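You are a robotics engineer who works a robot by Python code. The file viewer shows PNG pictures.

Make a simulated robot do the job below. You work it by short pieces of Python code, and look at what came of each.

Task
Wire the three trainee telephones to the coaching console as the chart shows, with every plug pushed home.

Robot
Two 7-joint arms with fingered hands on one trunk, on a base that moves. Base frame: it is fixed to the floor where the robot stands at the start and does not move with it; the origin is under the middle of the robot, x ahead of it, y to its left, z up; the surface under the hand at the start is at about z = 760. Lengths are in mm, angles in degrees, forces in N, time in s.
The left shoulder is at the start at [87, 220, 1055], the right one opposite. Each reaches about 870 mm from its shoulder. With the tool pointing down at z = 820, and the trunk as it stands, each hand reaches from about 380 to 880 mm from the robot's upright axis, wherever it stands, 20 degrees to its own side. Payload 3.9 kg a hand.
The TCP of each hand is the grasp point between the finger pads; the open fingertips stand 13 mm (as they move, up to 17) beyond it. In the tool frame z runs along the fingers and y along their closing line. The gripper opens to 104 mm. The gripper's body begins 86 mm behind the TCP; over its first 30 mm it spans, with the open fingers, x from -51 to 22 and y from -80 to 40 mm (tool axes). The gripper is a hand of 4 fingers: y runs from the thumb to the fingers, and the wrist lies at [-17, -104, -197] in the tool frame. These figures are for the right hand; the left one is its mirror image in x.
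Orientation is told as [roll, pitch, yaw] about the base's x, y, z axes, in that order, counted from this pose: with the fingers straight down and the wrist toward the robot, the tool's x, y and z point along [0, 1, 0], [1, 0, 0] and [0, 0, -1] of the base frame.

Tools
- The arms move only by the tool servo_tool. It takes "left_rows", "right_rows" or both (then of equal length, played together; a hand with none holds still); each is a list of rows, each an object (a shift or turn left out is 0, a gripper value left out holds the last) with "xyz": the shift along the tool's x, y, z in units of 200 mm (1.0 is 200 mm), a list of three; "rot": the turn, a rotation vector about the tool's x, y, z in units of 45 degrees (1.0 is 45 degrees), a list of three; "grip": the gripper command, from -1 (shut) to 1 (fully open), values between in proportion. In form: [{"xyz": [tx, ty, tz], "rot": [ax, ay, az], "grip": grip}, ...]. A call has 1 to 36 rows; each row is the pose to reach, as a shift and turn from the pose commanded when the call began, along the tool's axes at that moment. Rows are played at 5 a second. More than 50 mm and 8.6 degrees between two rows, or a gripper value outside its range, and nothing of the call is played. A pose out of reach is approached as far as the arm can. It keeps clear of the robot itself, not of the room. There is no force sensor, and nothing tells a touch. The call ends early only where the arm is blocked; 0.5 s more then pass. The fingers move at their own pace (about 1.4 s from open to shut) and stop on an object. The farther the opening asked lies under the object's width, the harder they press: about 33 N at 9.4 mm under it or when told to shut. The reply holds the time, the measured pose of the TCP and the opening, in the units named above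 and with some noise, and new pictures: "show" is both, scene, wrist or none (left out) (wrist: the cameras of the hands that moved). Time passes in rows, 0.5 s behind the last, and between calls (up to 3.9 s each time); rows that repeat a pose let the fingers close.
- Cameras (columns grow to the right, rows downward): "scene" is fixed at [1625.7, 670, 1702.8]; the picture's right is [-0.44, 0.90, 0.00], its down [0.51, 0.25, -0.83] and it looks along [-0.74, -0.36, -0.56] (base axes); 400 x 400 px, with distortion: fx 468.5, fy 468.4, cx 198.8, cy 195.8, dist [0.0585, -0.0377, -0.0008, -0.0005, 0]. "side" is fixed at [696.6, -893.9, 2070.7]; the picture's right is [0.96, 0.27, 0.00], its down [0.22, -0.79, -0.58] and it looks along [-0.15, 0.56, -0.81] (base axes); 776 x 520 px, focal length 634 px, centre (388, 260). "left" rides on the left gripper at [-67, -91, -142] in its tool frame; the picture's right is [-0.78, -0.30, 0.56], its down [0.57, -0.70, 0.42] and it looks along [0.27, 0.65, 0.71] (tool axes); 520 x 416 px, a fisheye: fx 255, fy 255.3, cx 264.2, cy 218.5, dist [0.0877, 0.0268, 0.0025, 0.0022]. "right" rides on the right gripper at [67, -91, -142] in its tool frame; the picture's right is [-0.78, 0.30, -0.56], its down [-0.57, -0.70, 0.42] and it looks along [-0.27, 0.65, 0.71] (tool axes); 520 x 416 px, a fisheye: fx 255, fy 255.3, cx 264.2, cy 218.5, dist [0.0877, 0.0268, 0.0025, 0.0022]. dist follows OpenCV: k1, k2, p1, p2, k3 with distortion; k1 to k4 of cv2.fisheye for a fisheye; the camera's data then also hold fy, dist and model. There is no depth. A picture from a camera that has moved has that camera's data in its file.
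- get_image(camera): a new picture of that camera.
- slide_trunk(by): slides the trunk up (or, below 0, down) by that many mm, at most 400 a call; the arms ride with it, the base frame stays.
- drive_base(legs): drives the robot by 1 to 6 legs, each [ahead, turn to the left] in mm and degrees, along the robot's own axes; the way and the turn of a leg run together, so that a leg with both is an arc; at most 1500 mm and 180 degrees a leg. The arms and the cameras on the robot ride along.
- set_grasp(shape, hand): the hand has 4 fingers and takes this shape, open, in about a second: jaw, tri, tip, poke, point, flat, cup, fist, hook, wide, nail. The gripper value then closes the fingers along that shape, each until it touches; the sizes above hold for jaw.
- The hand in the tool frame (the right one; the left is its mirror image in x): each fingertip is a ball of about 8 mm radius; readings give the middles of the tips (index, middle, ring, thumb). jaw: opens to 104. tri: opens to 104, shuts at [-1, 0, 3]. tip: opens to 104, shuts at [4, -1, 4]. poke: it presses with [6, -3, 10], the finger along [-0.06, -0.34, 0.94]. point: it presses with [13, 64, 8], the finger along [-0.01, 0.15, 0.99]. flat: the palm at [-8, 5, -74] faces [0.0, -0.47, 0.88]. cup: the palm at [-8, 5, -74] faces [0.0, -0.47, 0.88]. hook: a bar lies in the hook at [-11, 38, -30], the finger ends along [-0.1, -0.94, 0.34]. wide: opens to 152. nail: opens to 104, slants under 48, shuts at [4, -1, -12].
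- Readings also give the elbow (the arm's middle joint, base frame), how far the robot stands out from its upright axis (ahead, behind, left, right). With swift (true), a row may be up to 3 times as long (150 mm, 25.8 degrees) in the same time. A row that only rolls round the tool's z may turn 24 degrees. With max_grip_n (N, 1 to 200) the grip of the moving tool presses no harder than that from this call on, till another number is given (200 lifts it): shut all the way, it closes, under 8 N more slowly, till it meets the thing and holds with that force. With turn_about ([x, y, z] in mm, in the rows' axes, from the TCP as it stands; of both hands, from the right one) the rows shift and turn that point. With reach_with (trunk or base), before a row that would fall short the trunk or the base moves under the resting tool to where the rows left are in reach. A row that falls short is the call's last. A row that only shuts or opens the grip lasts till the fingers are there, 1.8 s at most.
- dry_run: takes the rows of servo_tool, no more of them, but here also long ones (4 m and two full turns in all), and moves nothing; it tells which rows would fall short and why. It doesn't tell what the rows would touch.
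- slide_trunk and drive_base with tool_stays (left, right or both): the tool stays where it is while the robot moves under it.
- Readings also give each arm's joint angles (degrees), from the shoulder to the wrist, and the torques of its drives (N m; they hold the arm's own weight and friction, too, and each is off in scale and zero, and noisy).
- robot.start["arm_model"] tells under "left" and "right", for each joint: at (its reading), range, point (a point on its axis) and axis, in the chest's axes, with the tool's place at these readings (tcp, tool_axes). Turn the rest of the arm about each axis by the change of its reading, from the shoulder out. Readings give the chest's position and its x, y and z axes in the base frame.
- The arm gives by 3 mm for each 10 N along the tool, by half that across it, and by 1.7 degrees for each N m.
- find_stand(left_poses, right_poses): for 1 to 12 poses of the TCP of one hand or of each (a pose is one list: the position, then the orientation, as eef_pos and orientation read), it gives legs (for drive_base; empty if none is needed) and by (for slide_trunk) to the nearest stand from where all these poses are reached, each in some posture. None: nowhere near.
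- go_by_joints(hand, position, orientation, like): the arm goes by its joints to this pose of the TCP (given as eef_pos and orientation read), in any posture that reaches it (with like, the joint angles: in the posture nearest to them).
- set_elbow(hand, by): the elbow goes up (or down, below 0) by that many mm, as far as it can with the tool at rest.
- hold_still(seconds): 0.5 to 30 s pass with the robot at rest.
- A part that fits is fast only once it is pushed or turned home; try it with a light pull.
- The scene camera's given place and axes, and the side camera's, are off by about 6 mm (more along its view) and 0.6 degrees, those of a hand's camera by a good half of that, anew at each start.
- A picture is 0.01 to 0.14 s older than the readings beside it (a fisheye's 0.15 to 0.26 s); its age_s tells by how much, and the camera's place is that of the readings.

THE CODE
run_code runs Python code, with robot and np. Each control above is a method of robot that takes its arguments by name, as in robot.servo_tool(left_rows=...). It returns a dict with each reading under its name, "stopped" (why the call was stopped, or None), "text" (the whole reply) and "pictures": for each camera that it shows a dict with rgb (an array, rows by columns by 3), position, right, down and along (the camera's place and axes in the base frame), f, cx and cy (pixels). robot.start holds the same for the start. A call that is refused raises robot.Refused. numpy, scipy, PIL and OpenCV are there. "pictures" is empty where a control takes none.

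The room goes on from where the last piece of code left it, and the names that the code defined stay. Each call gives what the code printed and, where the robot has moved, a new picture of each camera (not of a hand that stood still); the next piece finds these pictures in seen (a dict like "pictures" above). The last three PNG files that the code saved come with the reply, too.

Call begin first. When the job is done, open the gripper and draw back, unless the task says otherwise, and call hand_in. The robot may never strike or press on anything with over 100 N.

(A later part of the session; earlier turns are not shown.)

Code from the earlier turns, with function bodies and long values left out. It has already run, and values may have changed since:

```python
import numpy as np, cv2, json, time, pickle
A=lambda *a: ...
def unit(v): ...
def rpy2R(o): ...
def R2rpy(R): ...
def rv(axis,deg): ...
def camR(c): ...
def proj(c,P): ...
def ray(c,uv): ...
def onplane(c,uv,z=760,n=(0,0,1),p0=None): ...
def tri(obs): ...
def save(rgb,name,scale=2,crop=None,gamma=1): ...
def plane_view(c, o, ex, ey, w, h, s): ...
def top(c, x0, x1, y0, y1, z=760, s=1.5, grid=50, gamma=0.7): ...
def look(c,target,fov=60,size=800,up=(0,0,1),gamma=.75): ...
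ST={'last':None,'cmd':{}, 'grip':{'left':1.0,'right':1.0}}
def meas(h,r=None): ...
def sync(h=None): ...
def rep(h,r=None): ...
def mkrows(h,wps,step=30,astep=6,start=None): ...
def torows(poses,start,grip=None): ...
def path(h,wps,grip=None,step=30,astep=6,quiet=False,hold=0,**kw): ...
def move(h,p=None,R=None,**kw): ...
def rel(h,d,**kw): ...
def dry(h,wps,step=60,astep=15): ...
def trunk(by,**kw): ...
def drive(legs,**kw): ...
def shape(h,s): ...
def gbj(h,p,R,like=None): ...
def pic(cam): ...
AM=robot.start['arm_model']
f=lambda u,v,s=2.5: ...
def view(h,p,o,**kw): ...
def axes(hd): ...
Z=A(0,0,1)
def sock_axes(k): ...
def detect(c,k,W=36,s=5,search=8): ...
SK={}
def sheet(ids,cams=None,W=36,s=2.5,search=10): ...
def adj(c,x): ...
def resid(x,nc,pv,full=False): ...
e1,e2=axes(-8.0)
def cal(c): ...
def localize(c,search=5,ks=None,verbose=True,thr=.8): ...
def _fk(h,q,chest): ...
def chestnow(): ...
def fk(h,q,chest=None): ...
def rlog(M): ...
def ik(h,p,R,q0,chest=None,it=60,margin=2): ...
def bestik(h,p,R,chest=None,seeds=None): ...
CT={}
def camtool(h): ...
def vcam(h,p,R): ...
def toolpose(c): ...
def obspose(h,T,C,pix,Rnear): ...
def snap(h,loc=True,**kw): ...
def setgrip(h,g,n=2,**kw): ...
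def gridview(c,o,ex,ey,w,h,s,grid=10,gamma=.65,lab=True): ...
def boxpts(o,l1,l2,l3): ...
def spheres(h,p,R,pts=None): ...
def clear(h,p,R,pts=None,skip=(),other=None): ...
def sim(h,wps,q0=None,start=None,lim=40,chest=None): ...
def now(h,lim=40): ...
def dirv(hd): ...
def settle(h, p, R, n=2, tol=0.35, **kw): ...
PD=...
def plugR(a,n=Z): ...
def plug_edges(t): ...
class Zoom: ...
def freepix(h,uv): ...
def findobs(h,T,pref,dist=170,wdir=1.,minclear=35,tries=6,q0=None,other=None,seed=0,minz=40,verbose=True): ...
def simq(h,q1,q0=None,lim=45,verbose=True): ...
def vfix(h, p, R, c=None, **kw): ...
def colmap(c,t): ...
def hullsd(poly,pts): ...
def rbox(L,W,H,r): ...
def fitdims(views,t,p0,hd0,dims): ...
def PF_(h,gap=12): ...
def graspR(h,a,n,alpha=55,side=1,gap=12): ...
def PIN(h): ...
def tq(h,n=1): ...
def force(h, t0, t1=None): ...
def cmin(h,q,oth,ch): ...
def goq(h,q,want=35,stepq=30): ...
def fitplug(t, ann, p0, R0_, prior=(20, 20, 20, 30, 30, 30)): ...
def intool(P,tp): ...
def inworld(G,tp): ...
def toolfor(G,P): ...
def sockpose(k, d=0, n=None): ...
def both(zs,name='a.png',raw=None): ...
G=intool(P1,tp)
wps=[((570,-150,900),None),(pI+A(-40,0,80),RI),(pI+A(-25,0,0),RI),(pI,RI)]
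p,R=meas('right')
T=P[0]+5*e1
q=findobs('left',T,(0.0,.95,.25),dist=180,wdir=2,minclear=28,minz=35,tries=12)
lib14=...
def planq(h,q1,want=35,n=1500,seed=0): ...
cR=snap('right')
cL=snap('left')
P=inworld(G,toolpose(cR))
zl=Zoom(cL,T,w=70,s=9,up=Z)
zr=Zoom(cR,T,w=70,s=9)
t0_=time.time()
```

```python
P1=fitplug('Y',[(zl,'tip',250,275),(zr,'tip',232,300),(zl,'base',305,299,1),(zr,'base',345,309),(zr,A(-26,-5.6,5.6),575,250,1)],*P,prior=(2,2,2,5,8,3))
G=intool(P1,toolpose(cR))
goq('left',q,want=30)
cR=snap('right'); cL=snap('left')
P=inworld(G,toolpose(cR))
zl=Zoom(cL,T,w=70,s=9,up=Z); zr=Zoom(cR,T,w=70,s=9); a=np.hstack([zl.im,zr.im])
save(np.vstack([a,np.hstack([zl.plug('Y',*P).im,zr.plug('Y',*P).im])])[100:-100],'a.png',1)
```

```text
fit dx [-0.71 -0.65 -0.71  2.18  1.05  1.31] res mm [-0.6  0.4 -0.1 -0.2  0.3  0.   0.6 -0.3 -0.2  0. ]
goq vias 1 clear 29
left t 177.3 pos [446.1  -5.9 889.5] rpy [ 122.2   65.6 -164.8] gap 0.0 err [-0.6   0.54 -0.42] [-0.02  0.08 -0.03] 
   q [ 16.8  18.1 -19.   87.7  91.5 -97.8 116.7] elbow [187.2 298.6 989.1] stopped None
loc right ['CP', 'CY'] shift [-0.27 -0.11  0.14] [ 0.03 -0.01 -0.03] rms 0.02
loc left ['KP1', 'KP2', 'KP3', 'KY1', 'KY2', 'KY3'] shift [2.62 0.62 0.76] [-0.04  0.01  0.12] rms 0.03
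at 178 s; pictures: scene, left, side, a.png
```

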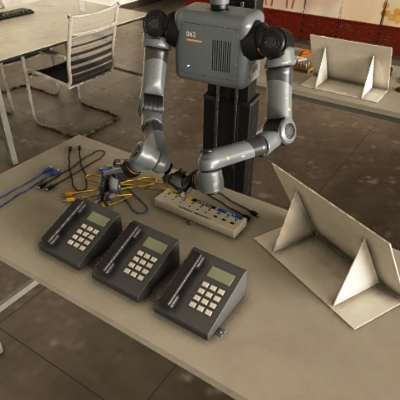

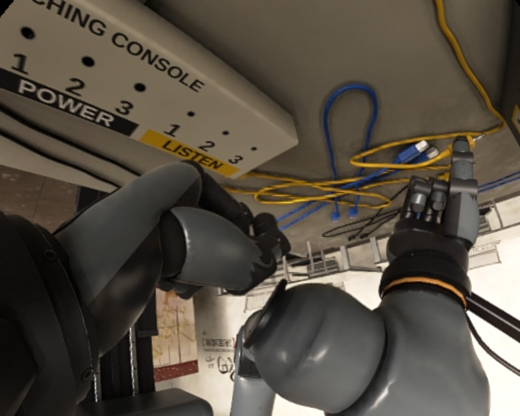

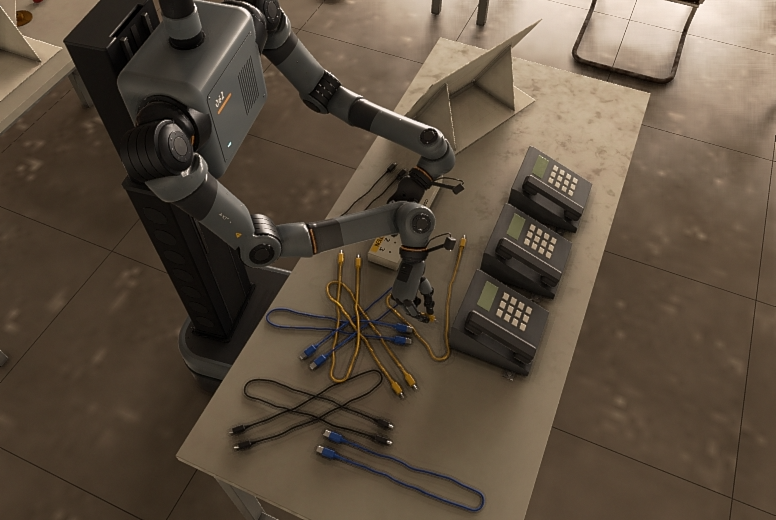

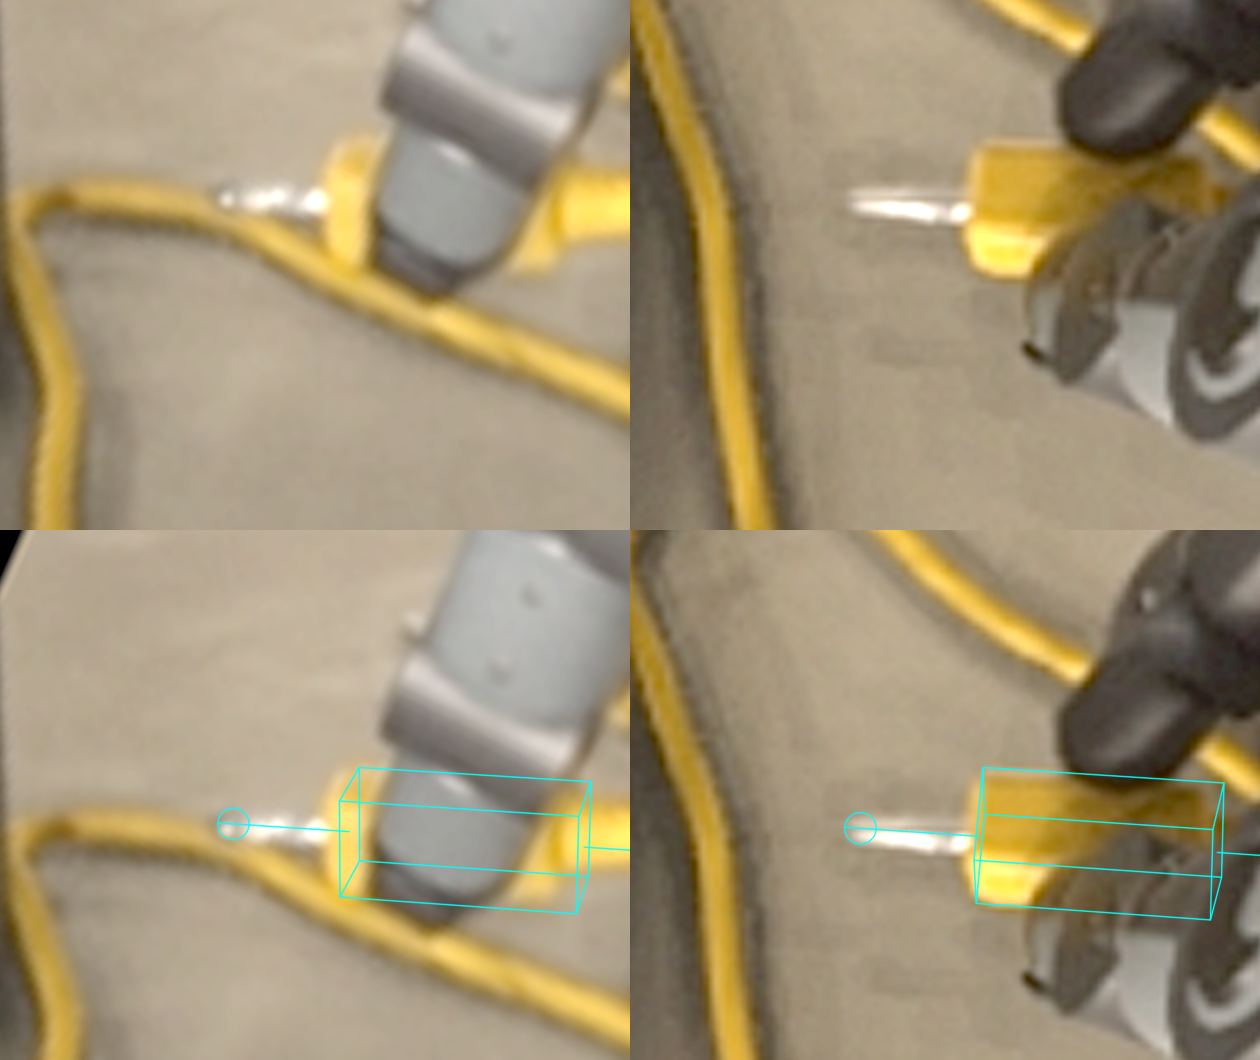

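```python
PD['Y'].update(nl=14,L=25.5)
P1=fitplug('Y',[(zl,'tip',233,299),(zr,'tip',233,300),(zl,'base',338,301),(zr,'base',343,309),(zl,'boot',620,308,1),(zr,A(-26,-5.6,5.6),575,252,1)],*P,prior=(2,2,2,5,8,3))
G=intool(P1,toolpose(cR))
def turncam(h,T,pix):
    p,R=ST['cmd'][h]; C=p+R@CT[h][0]; return obspose(h,T,C,pix,R)
pL,RL=turncam('left',SK['CY']-10*e1,(470,140)); sim('left',[(pL,RL)])
move('left',pL,RL,quiet=True)
def servo(h,P,Pwant,**kw):
    # shift the hand so that the plug goes from pose P to Pwant
    D=Pwant[1]@P[1].T; pc,Rc=ST['cmd'][h]
    print('servo d',Pwant[0]-P[0],np.degrees(rlog(D)))
    return move(h,Pwant[0]+D@(pc-P[0]),D@Rc,quiet=True,hold=1,**kw)
def aim(P,k,d):
    # keep the roll of round plugs
    return sockpose(k,d,n=P[1][:,2] if k[1]!='L' else (None if k[0]!='K' else e1*np.sign(P[1][:,2]@e1)))
servo('right',P1,aim(P1,'CY',45),step=5)
cR=snap('right'); P=inworld(G,toolpose(cR)); print(P[0]-aim(P,'CY',45)[0])
servo('right',P,aim(P,'CY',17),step=5)
cR=snap('right'); cL=snap('left')
P=inworld(G,toolpose(cR)); print(P[0]-aim(P,'CY',17)[0]); Pw=aim(P,'CY',17); T=SK['CY']-8*e1
zl=Zoom(cL,T,w=60,h=40,s=11,up=Z); zr=Zoom(cR,T,w=60,h=40,s=11); a=np.hstack([zl.im,zr.im])
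for z in (zl,zr): z.plug('Y',*Pw); z.ball(SK['CY'],2.3,(255,0,0))
save(np.vstack([a,np.hstack([zl.im,zr.im])]),'a.png',1)
```

```text
fit dx [ 0.87  0.36  0.06  0.21  2.93 -1.11] res mm [ 0.1 -0.  -0.2  0.1  0.3  0.  -0.2 -0.1 -0.   0.  -0.   0. ]
sim left maxerr 0 minmargin 30 q [ 17.  22. -24.  89.  94. -85. 116.] {'console': (27, 'hand4'), 'other': (27, 'hand6/hand17')}
servo d [ 3.96  2.15 -0.22] [-0.55 -3.87 -0.26]
loc right ['CP', 'CY'] shift [0.07 0.36 1.25] [ 0.01 -0.01  0.02] rms 0.03
[ 0.32 -0.25 -0.69]
servo d [27.4  -3.64  0.69] [-0.03 -0.24 -0.26]
no sockets seen
loc left ['KP2', 'KP3', 'KY1', 'KY2', 'KY3', 'CL', 'CP', 'CY'] shift [ 1.52 -0.94  1.81] [-0.01 -0.13  0.1 ] rms 0.13
[ 0.28 -0.04 -0.75]
at 183 s; pictures: scene, right, left, side, a.png
```

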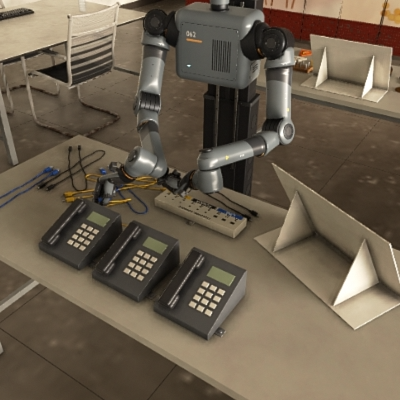

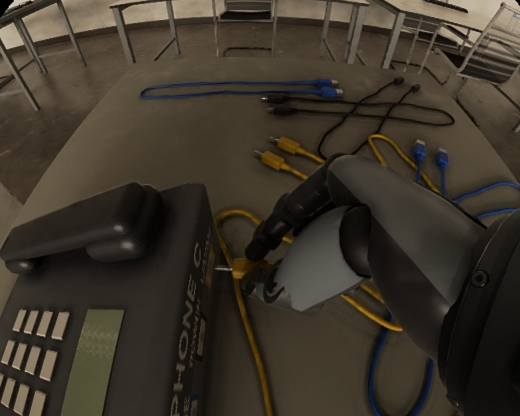

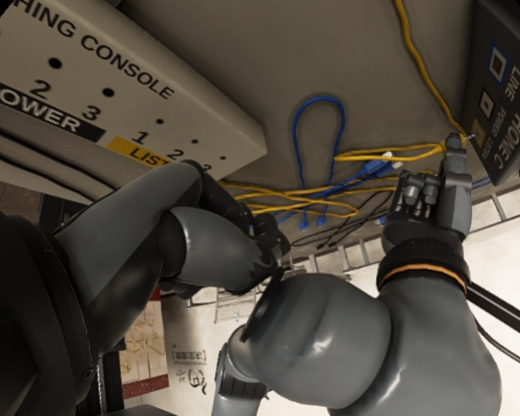

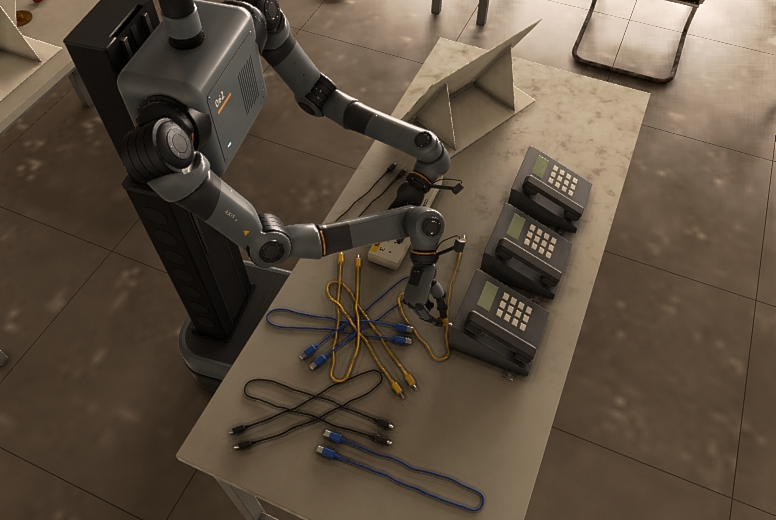

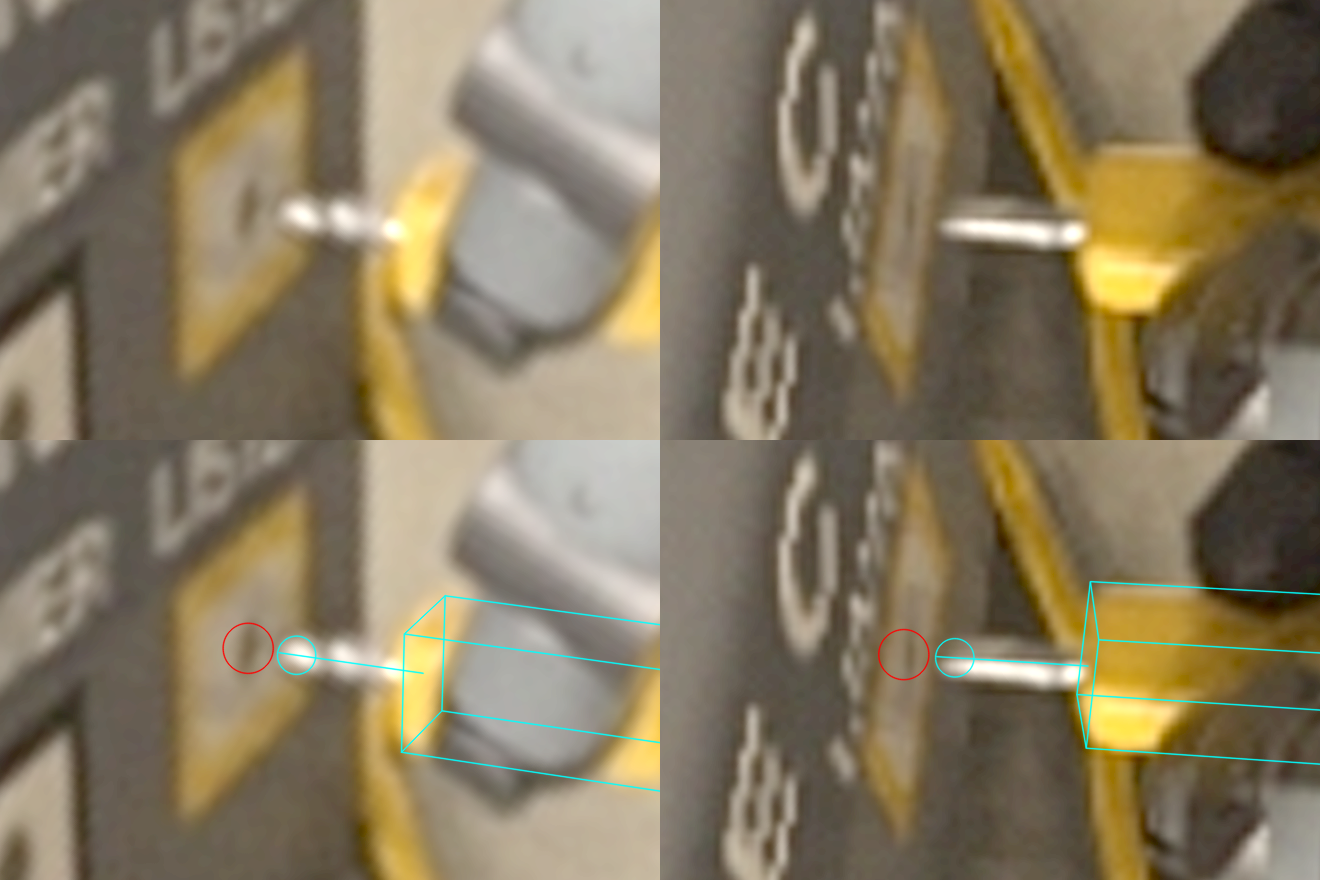

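```python
def push(h,a,steps,t0,p0,fmax=22):
    for s in steps:
        rel(h,a*s,quiet=True,hold=1,step=1.5); pm=meas(h)[0]; F=force(h,t0)
        d=pm-p0[0]; print('cmd %.1f meas %.1f'%((ST['cmd'][h][0]-p0[1])@a,d@a),'side',d-a*(d@a),'F',np.round(F),'gap',ST['last'][h+'_finger_gap'])
        if -F@a>fmax: print('force limit'); break
t0=tq('right',2); p0=(meas('right')[0],ST['cmd']['right'][0].copy())
push('right',e1,[2,2,2,2,3,3],t0,p0)
def pair(T,Pw=None,t='Y',w=60,h=40,s=11,name='a.png',k=None):
    cR=snap('right',verbose=False); cL=snap('left',verbose=False)
    zl=Zoom(cL,T,w=w,h=h,s=s,up=Z); zr=Zoom(cR,T,w=w,h=h,s=s); a=np.hstack([zl.im,zr.im])
    if Pw is not None:
        for z in (zl,zr):
            z.plug(t,*Pw)
            if k: z.ball(SK[k],2.3,(255,0,0))
        a=np.vstack([a,np.hstack([zl.im,zr.im])])
    save(a,name,1); return zl,zr
zl,zr=pair(SK['CY']-8*e1)
```

```text
cmd 2.0 meas 3.7 side [0.21 1.52 0.5 ] F [-1. -0.  0.] gap 6.2
cmd 4.0 meas 4.0 side [0.42 2.96 1.  ] F [-0. -0. -0.] gap 6.2
cmd 6.0 meas 6.1 side [0.4  2.84 1.  ] F [-1. -1. -0.] gap 6.2
cmd 8.0 meas 7.5 side [0.16 1.15 1.9 ] F [-3. -1.  0.] gap 5.3
cmd 11.0 meas 10.5 side [0.15 1.05 2.4 ] F [-6. -2.  1.] gap 5.0
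cmd 14.0 meas 11.5 side [0.31 2.2  1.6 ] F [-7. -1. -0.] gap 4.6
at 190 s; pictures: scene, right, side, a.png
```

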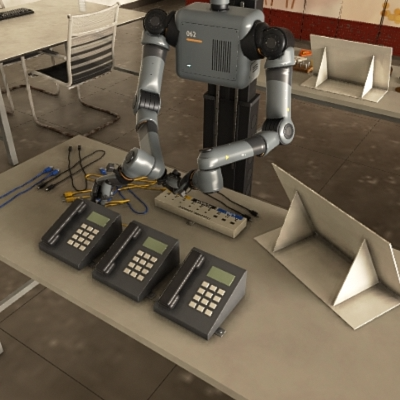

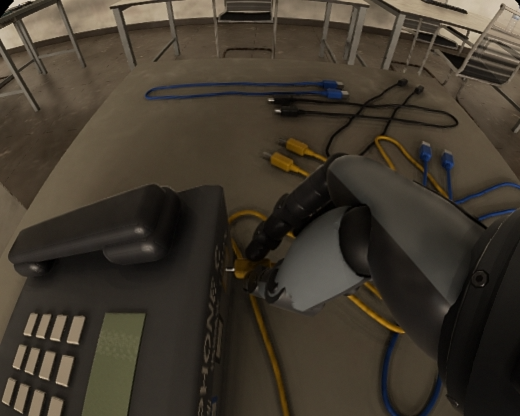

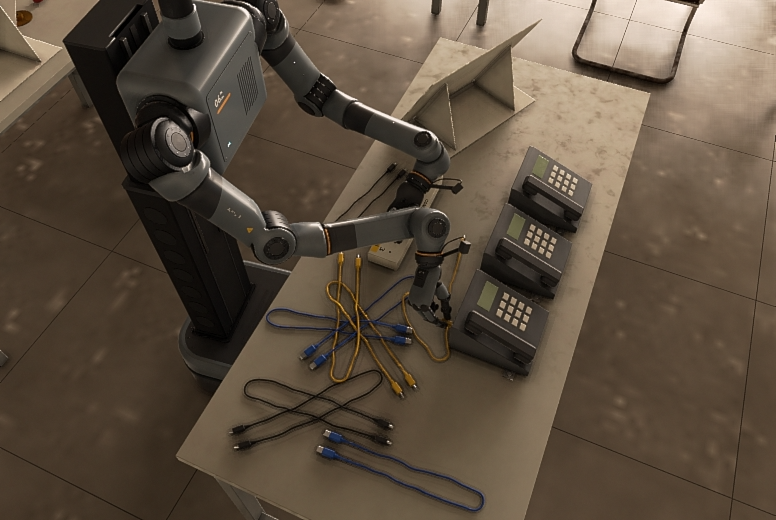

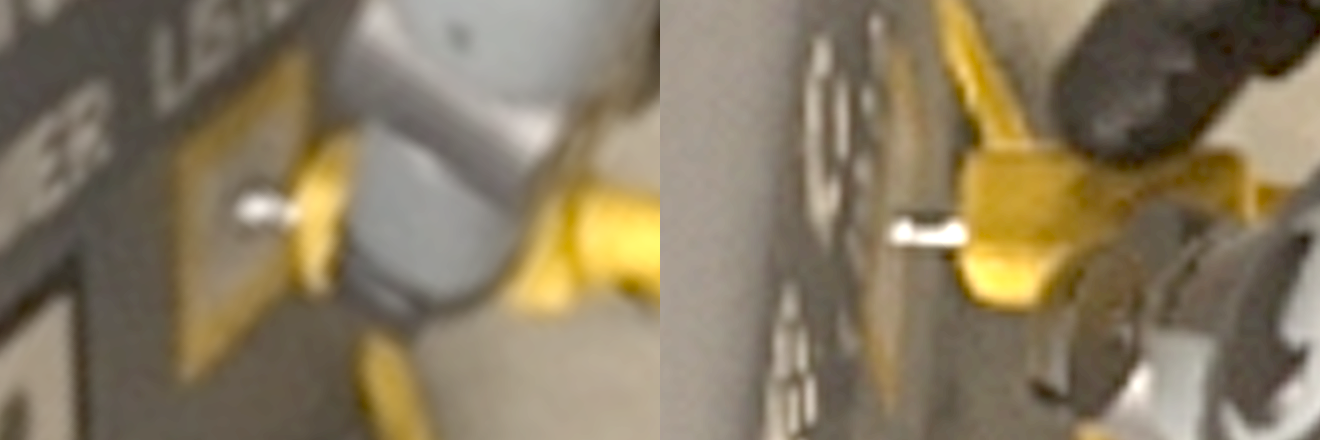

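```python
push('right',e1,[2.5,2.5],t0,p0)
zl,zr=pair(SK['CY']-8*e1); print(ST['last']['right_fingertips'])
```

```text
cmd 16.5 meas 12.6 side [0.19 1.36 2.3 ] F [-11.   0.  -1.] gap 4.6
cmd 19.0 meas 12.4 side [0.16 1.12 1.2 ] F [-15.   1.  -0.] gap 4.6
[[7.5, 8.8, 4.2], [-11.2, -2.8, -57.2], [-30.6, -5.0, -64.2], [-0.4, -12.3, 3.6]]
at 192 s; pictures: scene, side, a.png
```

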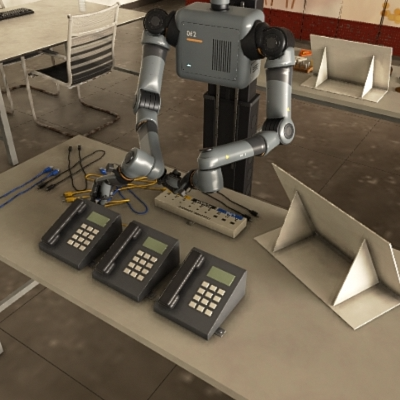

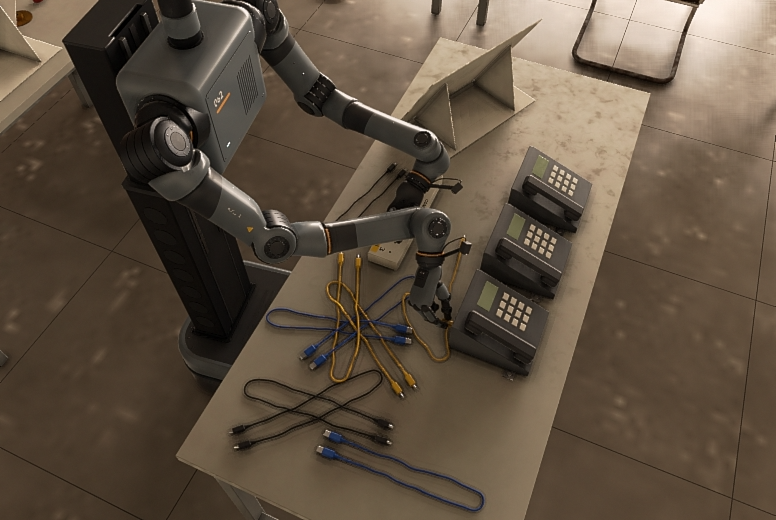

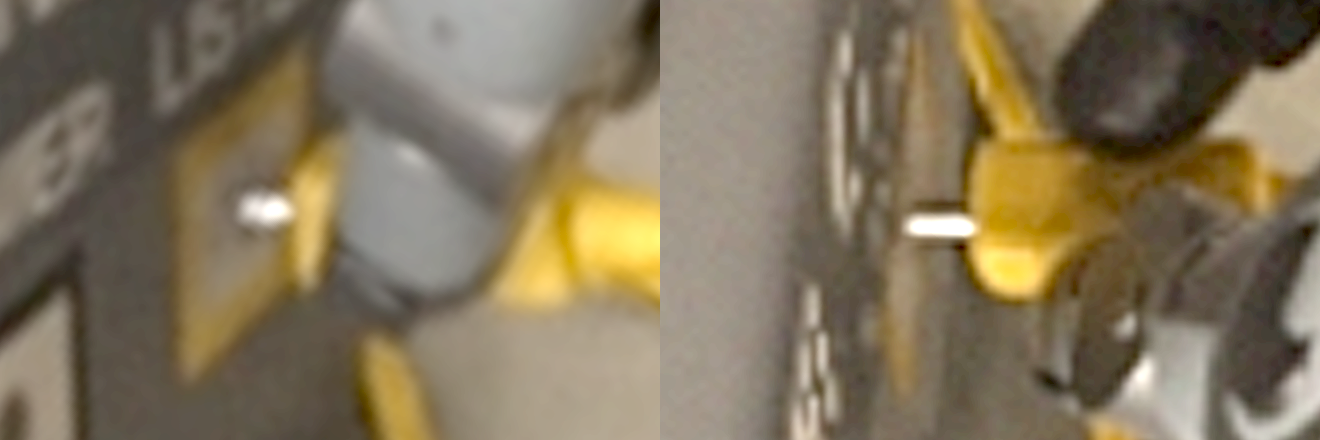

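```python
rep('right'); print(tq('right',2)-t0)
Pw=aim(P,'CY',6.5)
zl,zr=pair(SK['CY']-16*e1,Pw,k='CY')
```

```text
right t 192.0 pos [ 627.5 -166.8  804.8] rpy [  32.2    6.6 -114.8] gap 4.6 err [-7.1  -1.66 -0.18] [ 0.1   0.23 -0.24] 
   q [ 33.    0.4 -33.5  55.  -19.4 -97.3 163.9] elbow [ 248.  -192.  1015.6] stopped None
[ 6.25  1.76  0.44  1.23 -1.92  2.51  0.19]
at 194 s; pictures: scene, side, a.png
```

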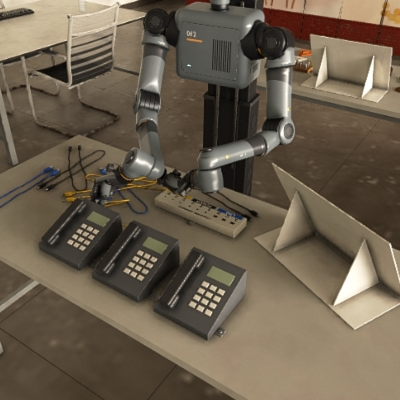

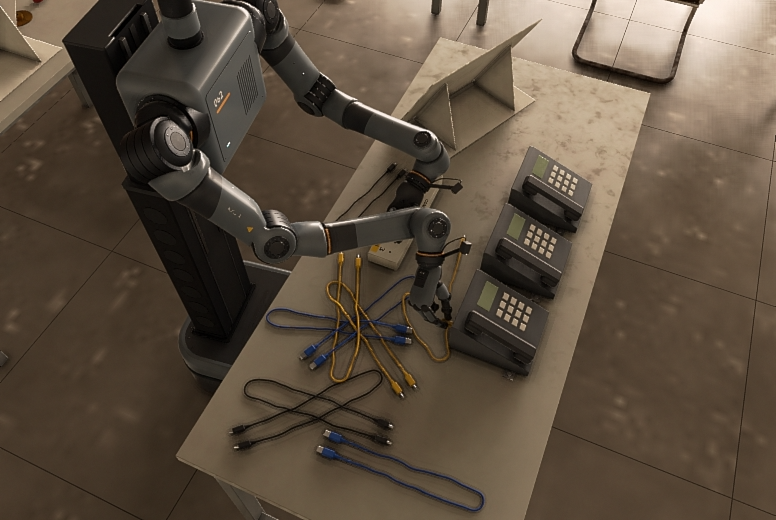

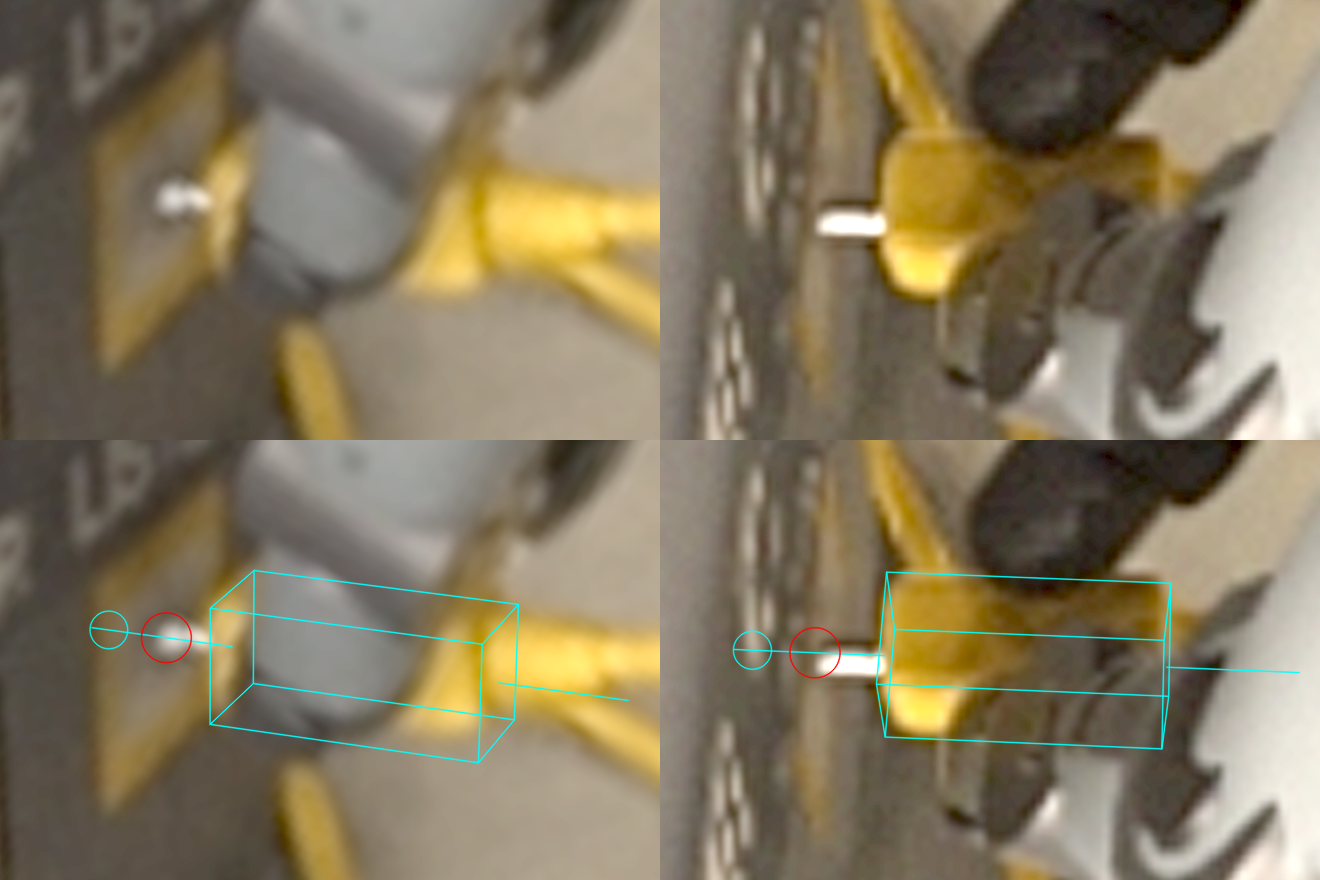

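```python
def turn(h,axis,deg,about,d=(0,0,0),**kw):
    D=rv(axis,deg); pc,Rc=ST['cmd'][h]; return move(h,A(about)+D@(pc-A(about))+A(d),D@Rc,quiet=True,hold=1,**kw)
rel('right',-2.5*e1,quiet=True)
turn('right',e2,-3,ST['cmd']['right'][0],d=(0,0,-2)); push('right',e1,[.01,2],t0,p0)
zl,zr=pair(SK['CY']-16*e1,Pw,k='CY')
```

```text
cmd 16.5 meas 13.2 side [ 0.37  2.63 -0.2 ] F [-10.   1.   1.] gap 4.6
cmd 18.5 meas 14.1 side [ 0.44  3.16 -0.2 ] F [-14.   2.   0.] gap 4.6
at 198 s; pictures: scene, right, side, a.png
```

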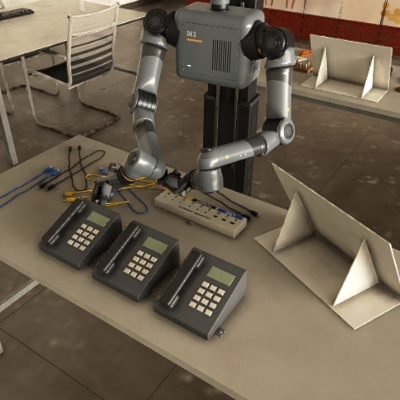

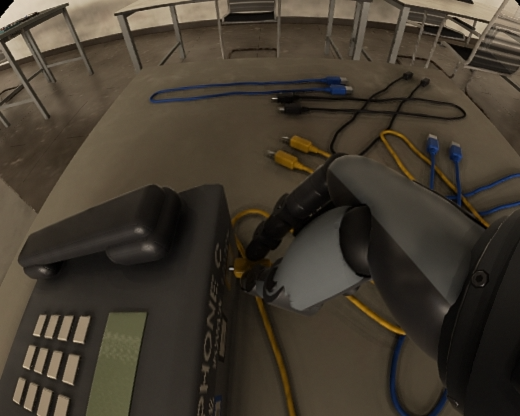

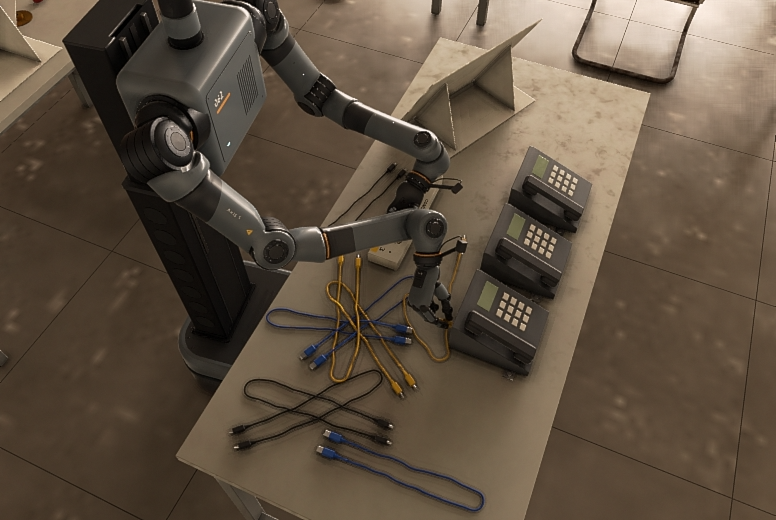

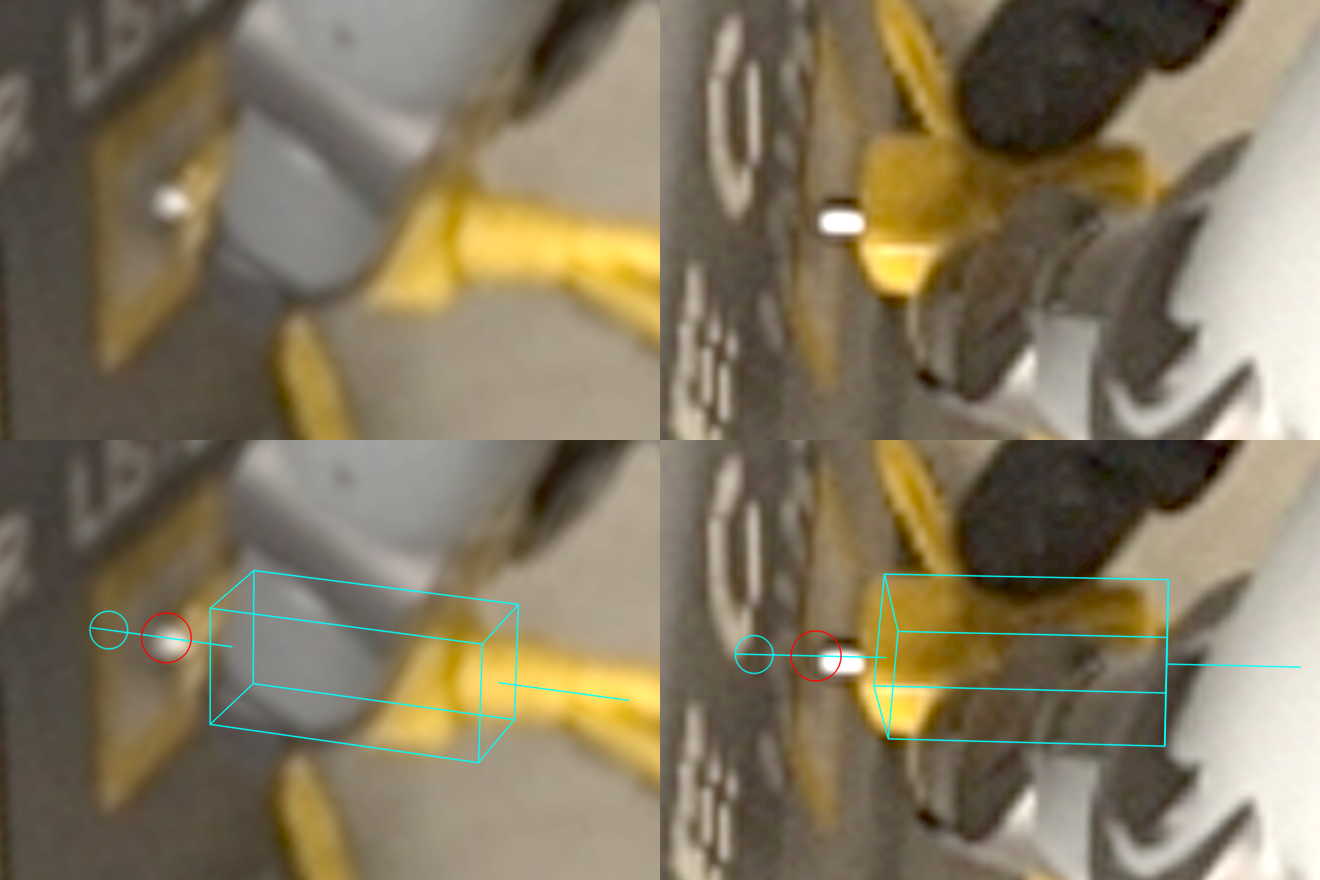

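```python
setgrip('right',-1,n=2,max_grip_n=33)
push('right',e1,[2,2],t0,p0,fmax=25)
Pw=aim(P,'CY',2)
zl,zr=pair(SK['CY']-16*e1,Pw,k='CY')
```

```text
cmd 20.5 meas 17.3 side [0.25 1.81 0.6 ] F [-11.   1.   1.] gap 4.2
cmd 22.5 meas 19.6 side [ 0.31  2.22 -0.4 ] F [-13.   2.  -1.] gap 4.2
at 201 s; pictures: scene, right, side, a.png
```

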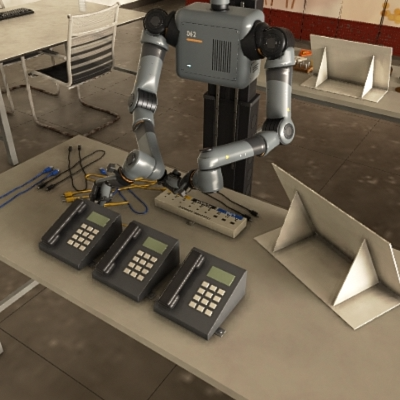

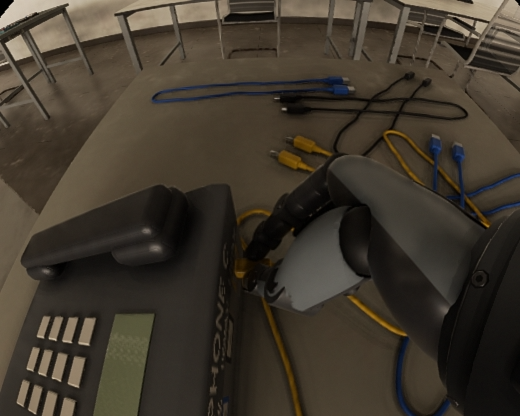

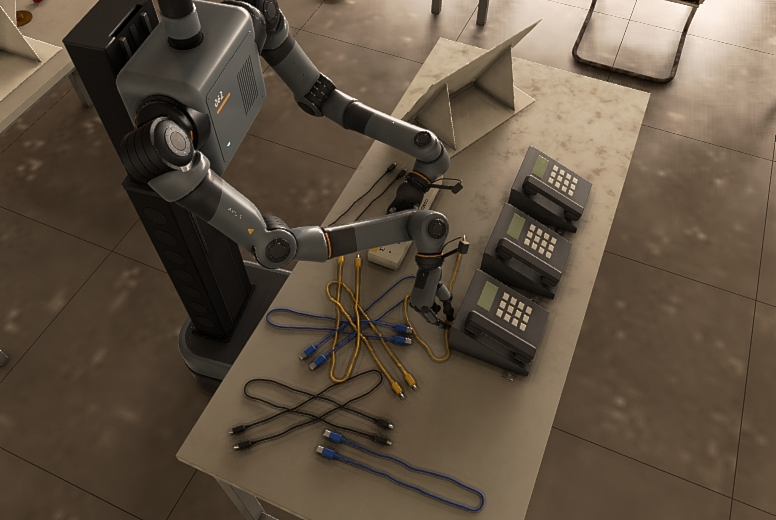

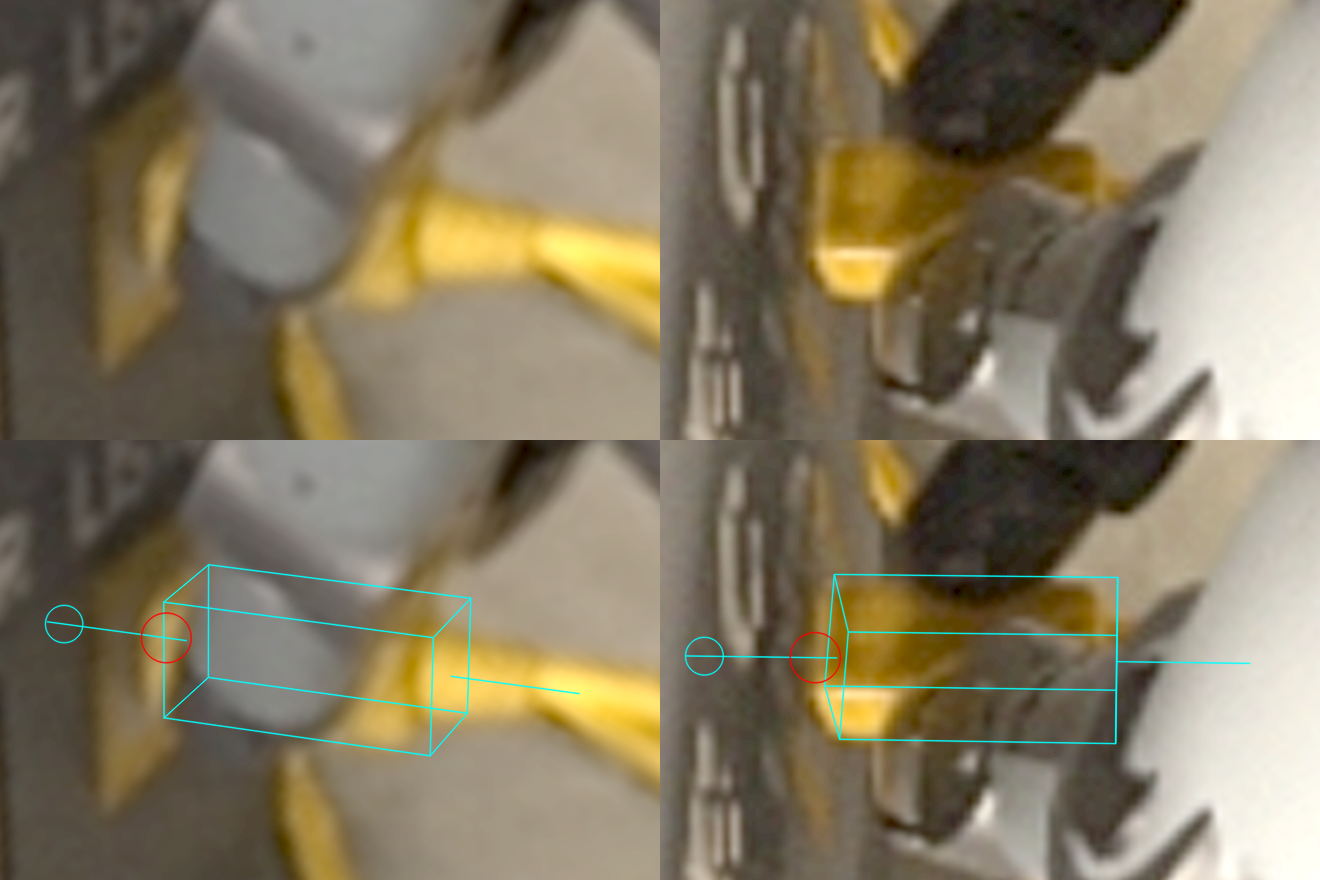

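```python
push('right',e1,[2],t0,p0,fmax=25)
z1=Zoom(snap('left',verbose=False),SK['CY']-16*e1,w=60,h=40,s=11,up=Z)
push('right',e1,[-3,-2,-2,-1.5],t0,p0)
z2=Zoom(snap('left',verbose=False),SK['CY']-16*e1,w=60,h=40,s=11,up=Z)
both([z1,z2])
```

```text
cmd 24.5 meas 20.0 side [ 0.29  2.08 -0.4 ] F [-16.   2.   1.] gap 4.2
cmd 21.5 meas 19.7 side [ 0.29  2.04 -0.6 ] F [-12.   2.   2.] gap 4.2
cmd 19.5 meas 19.3 side [ 0.29  2.09 -0.7 ] F [-9.  1.  1.] gap 4.2
cmd 17.5 meas 17.2 side [ 0.28  1.99 -0.3 ] F [-4.  1. -0.] gap 4.2
cmd 16.0 meas 16.7 side [ 0.22  1.53 -0.3 ] F [-3.  0.  0.] gap 4.5
at 206 s; pictures: scene, side, a.png
```

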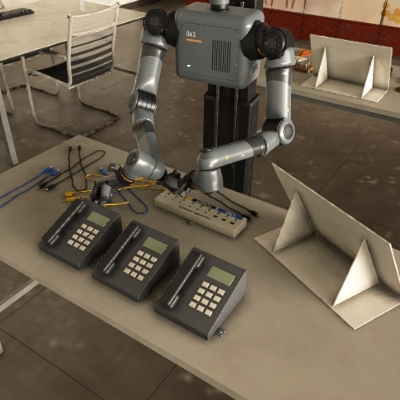

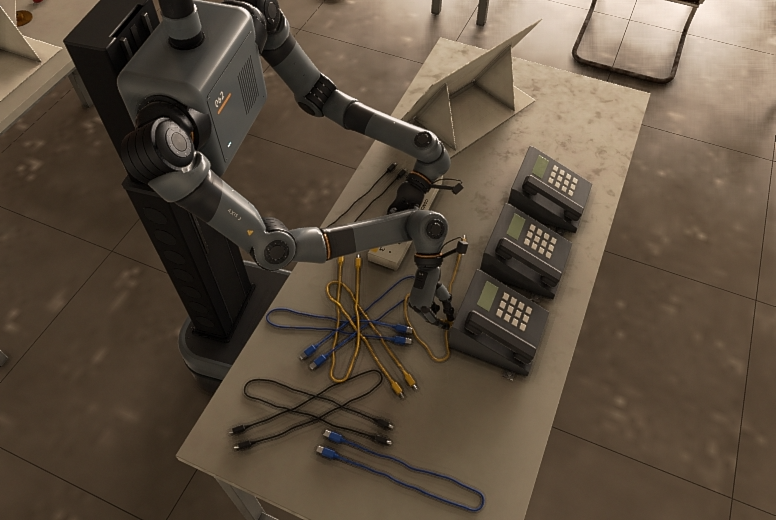

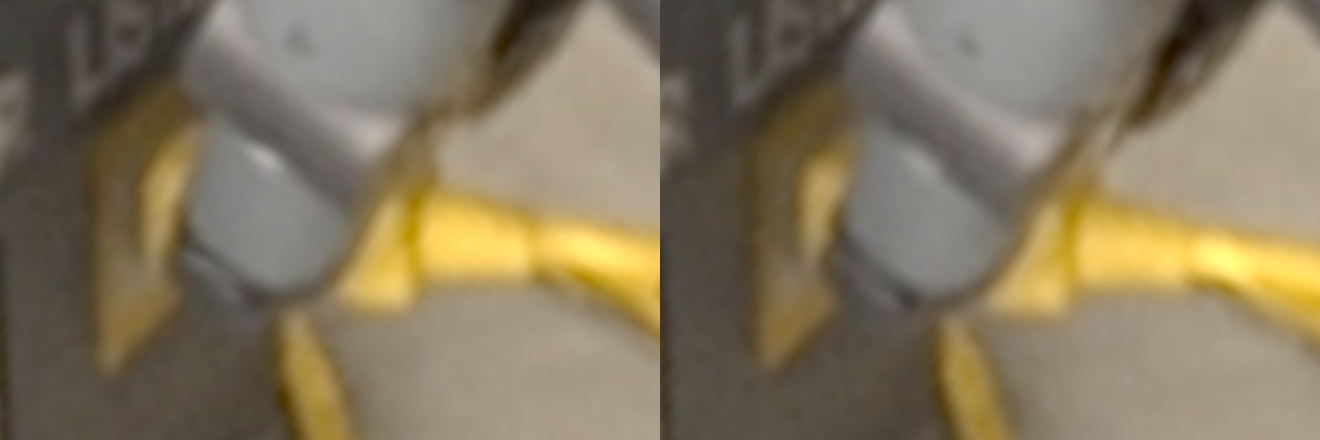

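```python
push('right',e1,[-2,-1.5],t0,p0)
z1=Zoom(snap('left',verbose=False),SK['CY']-16*e1,w=60,h=40,s=11,up=Z)
push('right',e1,[2],t0,p0)
r=setgrip('right',-.6,n=3); print(r['right_finger_gap'])
rel('right',-6*e1+A(0,0,25),step=6,quiet=True); rel('right',-30*e1+A(0,0,40),step=15,quiet=True)
cL=snap('left'); cR=snap('right')
Pw=aim(P,'CY',0)
z2=Zoom(cL,SK['CY']-16*e1,w=60,h=40,s=11,up=Z); z3=Zoom(cR,SK['CY']-16*e1,w=60,h=40,s=11)
both([z1,z2,z3])
```

```text
cmd 14.0 meas 15.4 side [ 0.2   1.45 -1.  ] F [ 3. -1.  2.] gap 4.7
cmd 12.5 meas 15.2 side [ 0.17  1.21 -1.1 ] F [ 7. -1.  2.] gap 3.2
cmd 14.5 meas 15.7 side [ 0.17  1.18 -0.6 ] F [3. 0. 0.] gap 3.2
22.5
loc left ['KP2', 'KP3', 'KY1', 'KY2', 'KY3', 'CL', 'CP'] shift [ 2.4  -1.81  1.55] [-0.04 -0.12 -0.07] rms 0.13
no sockets seen
at 214 s; pictures: scene, right, side, a.png
```

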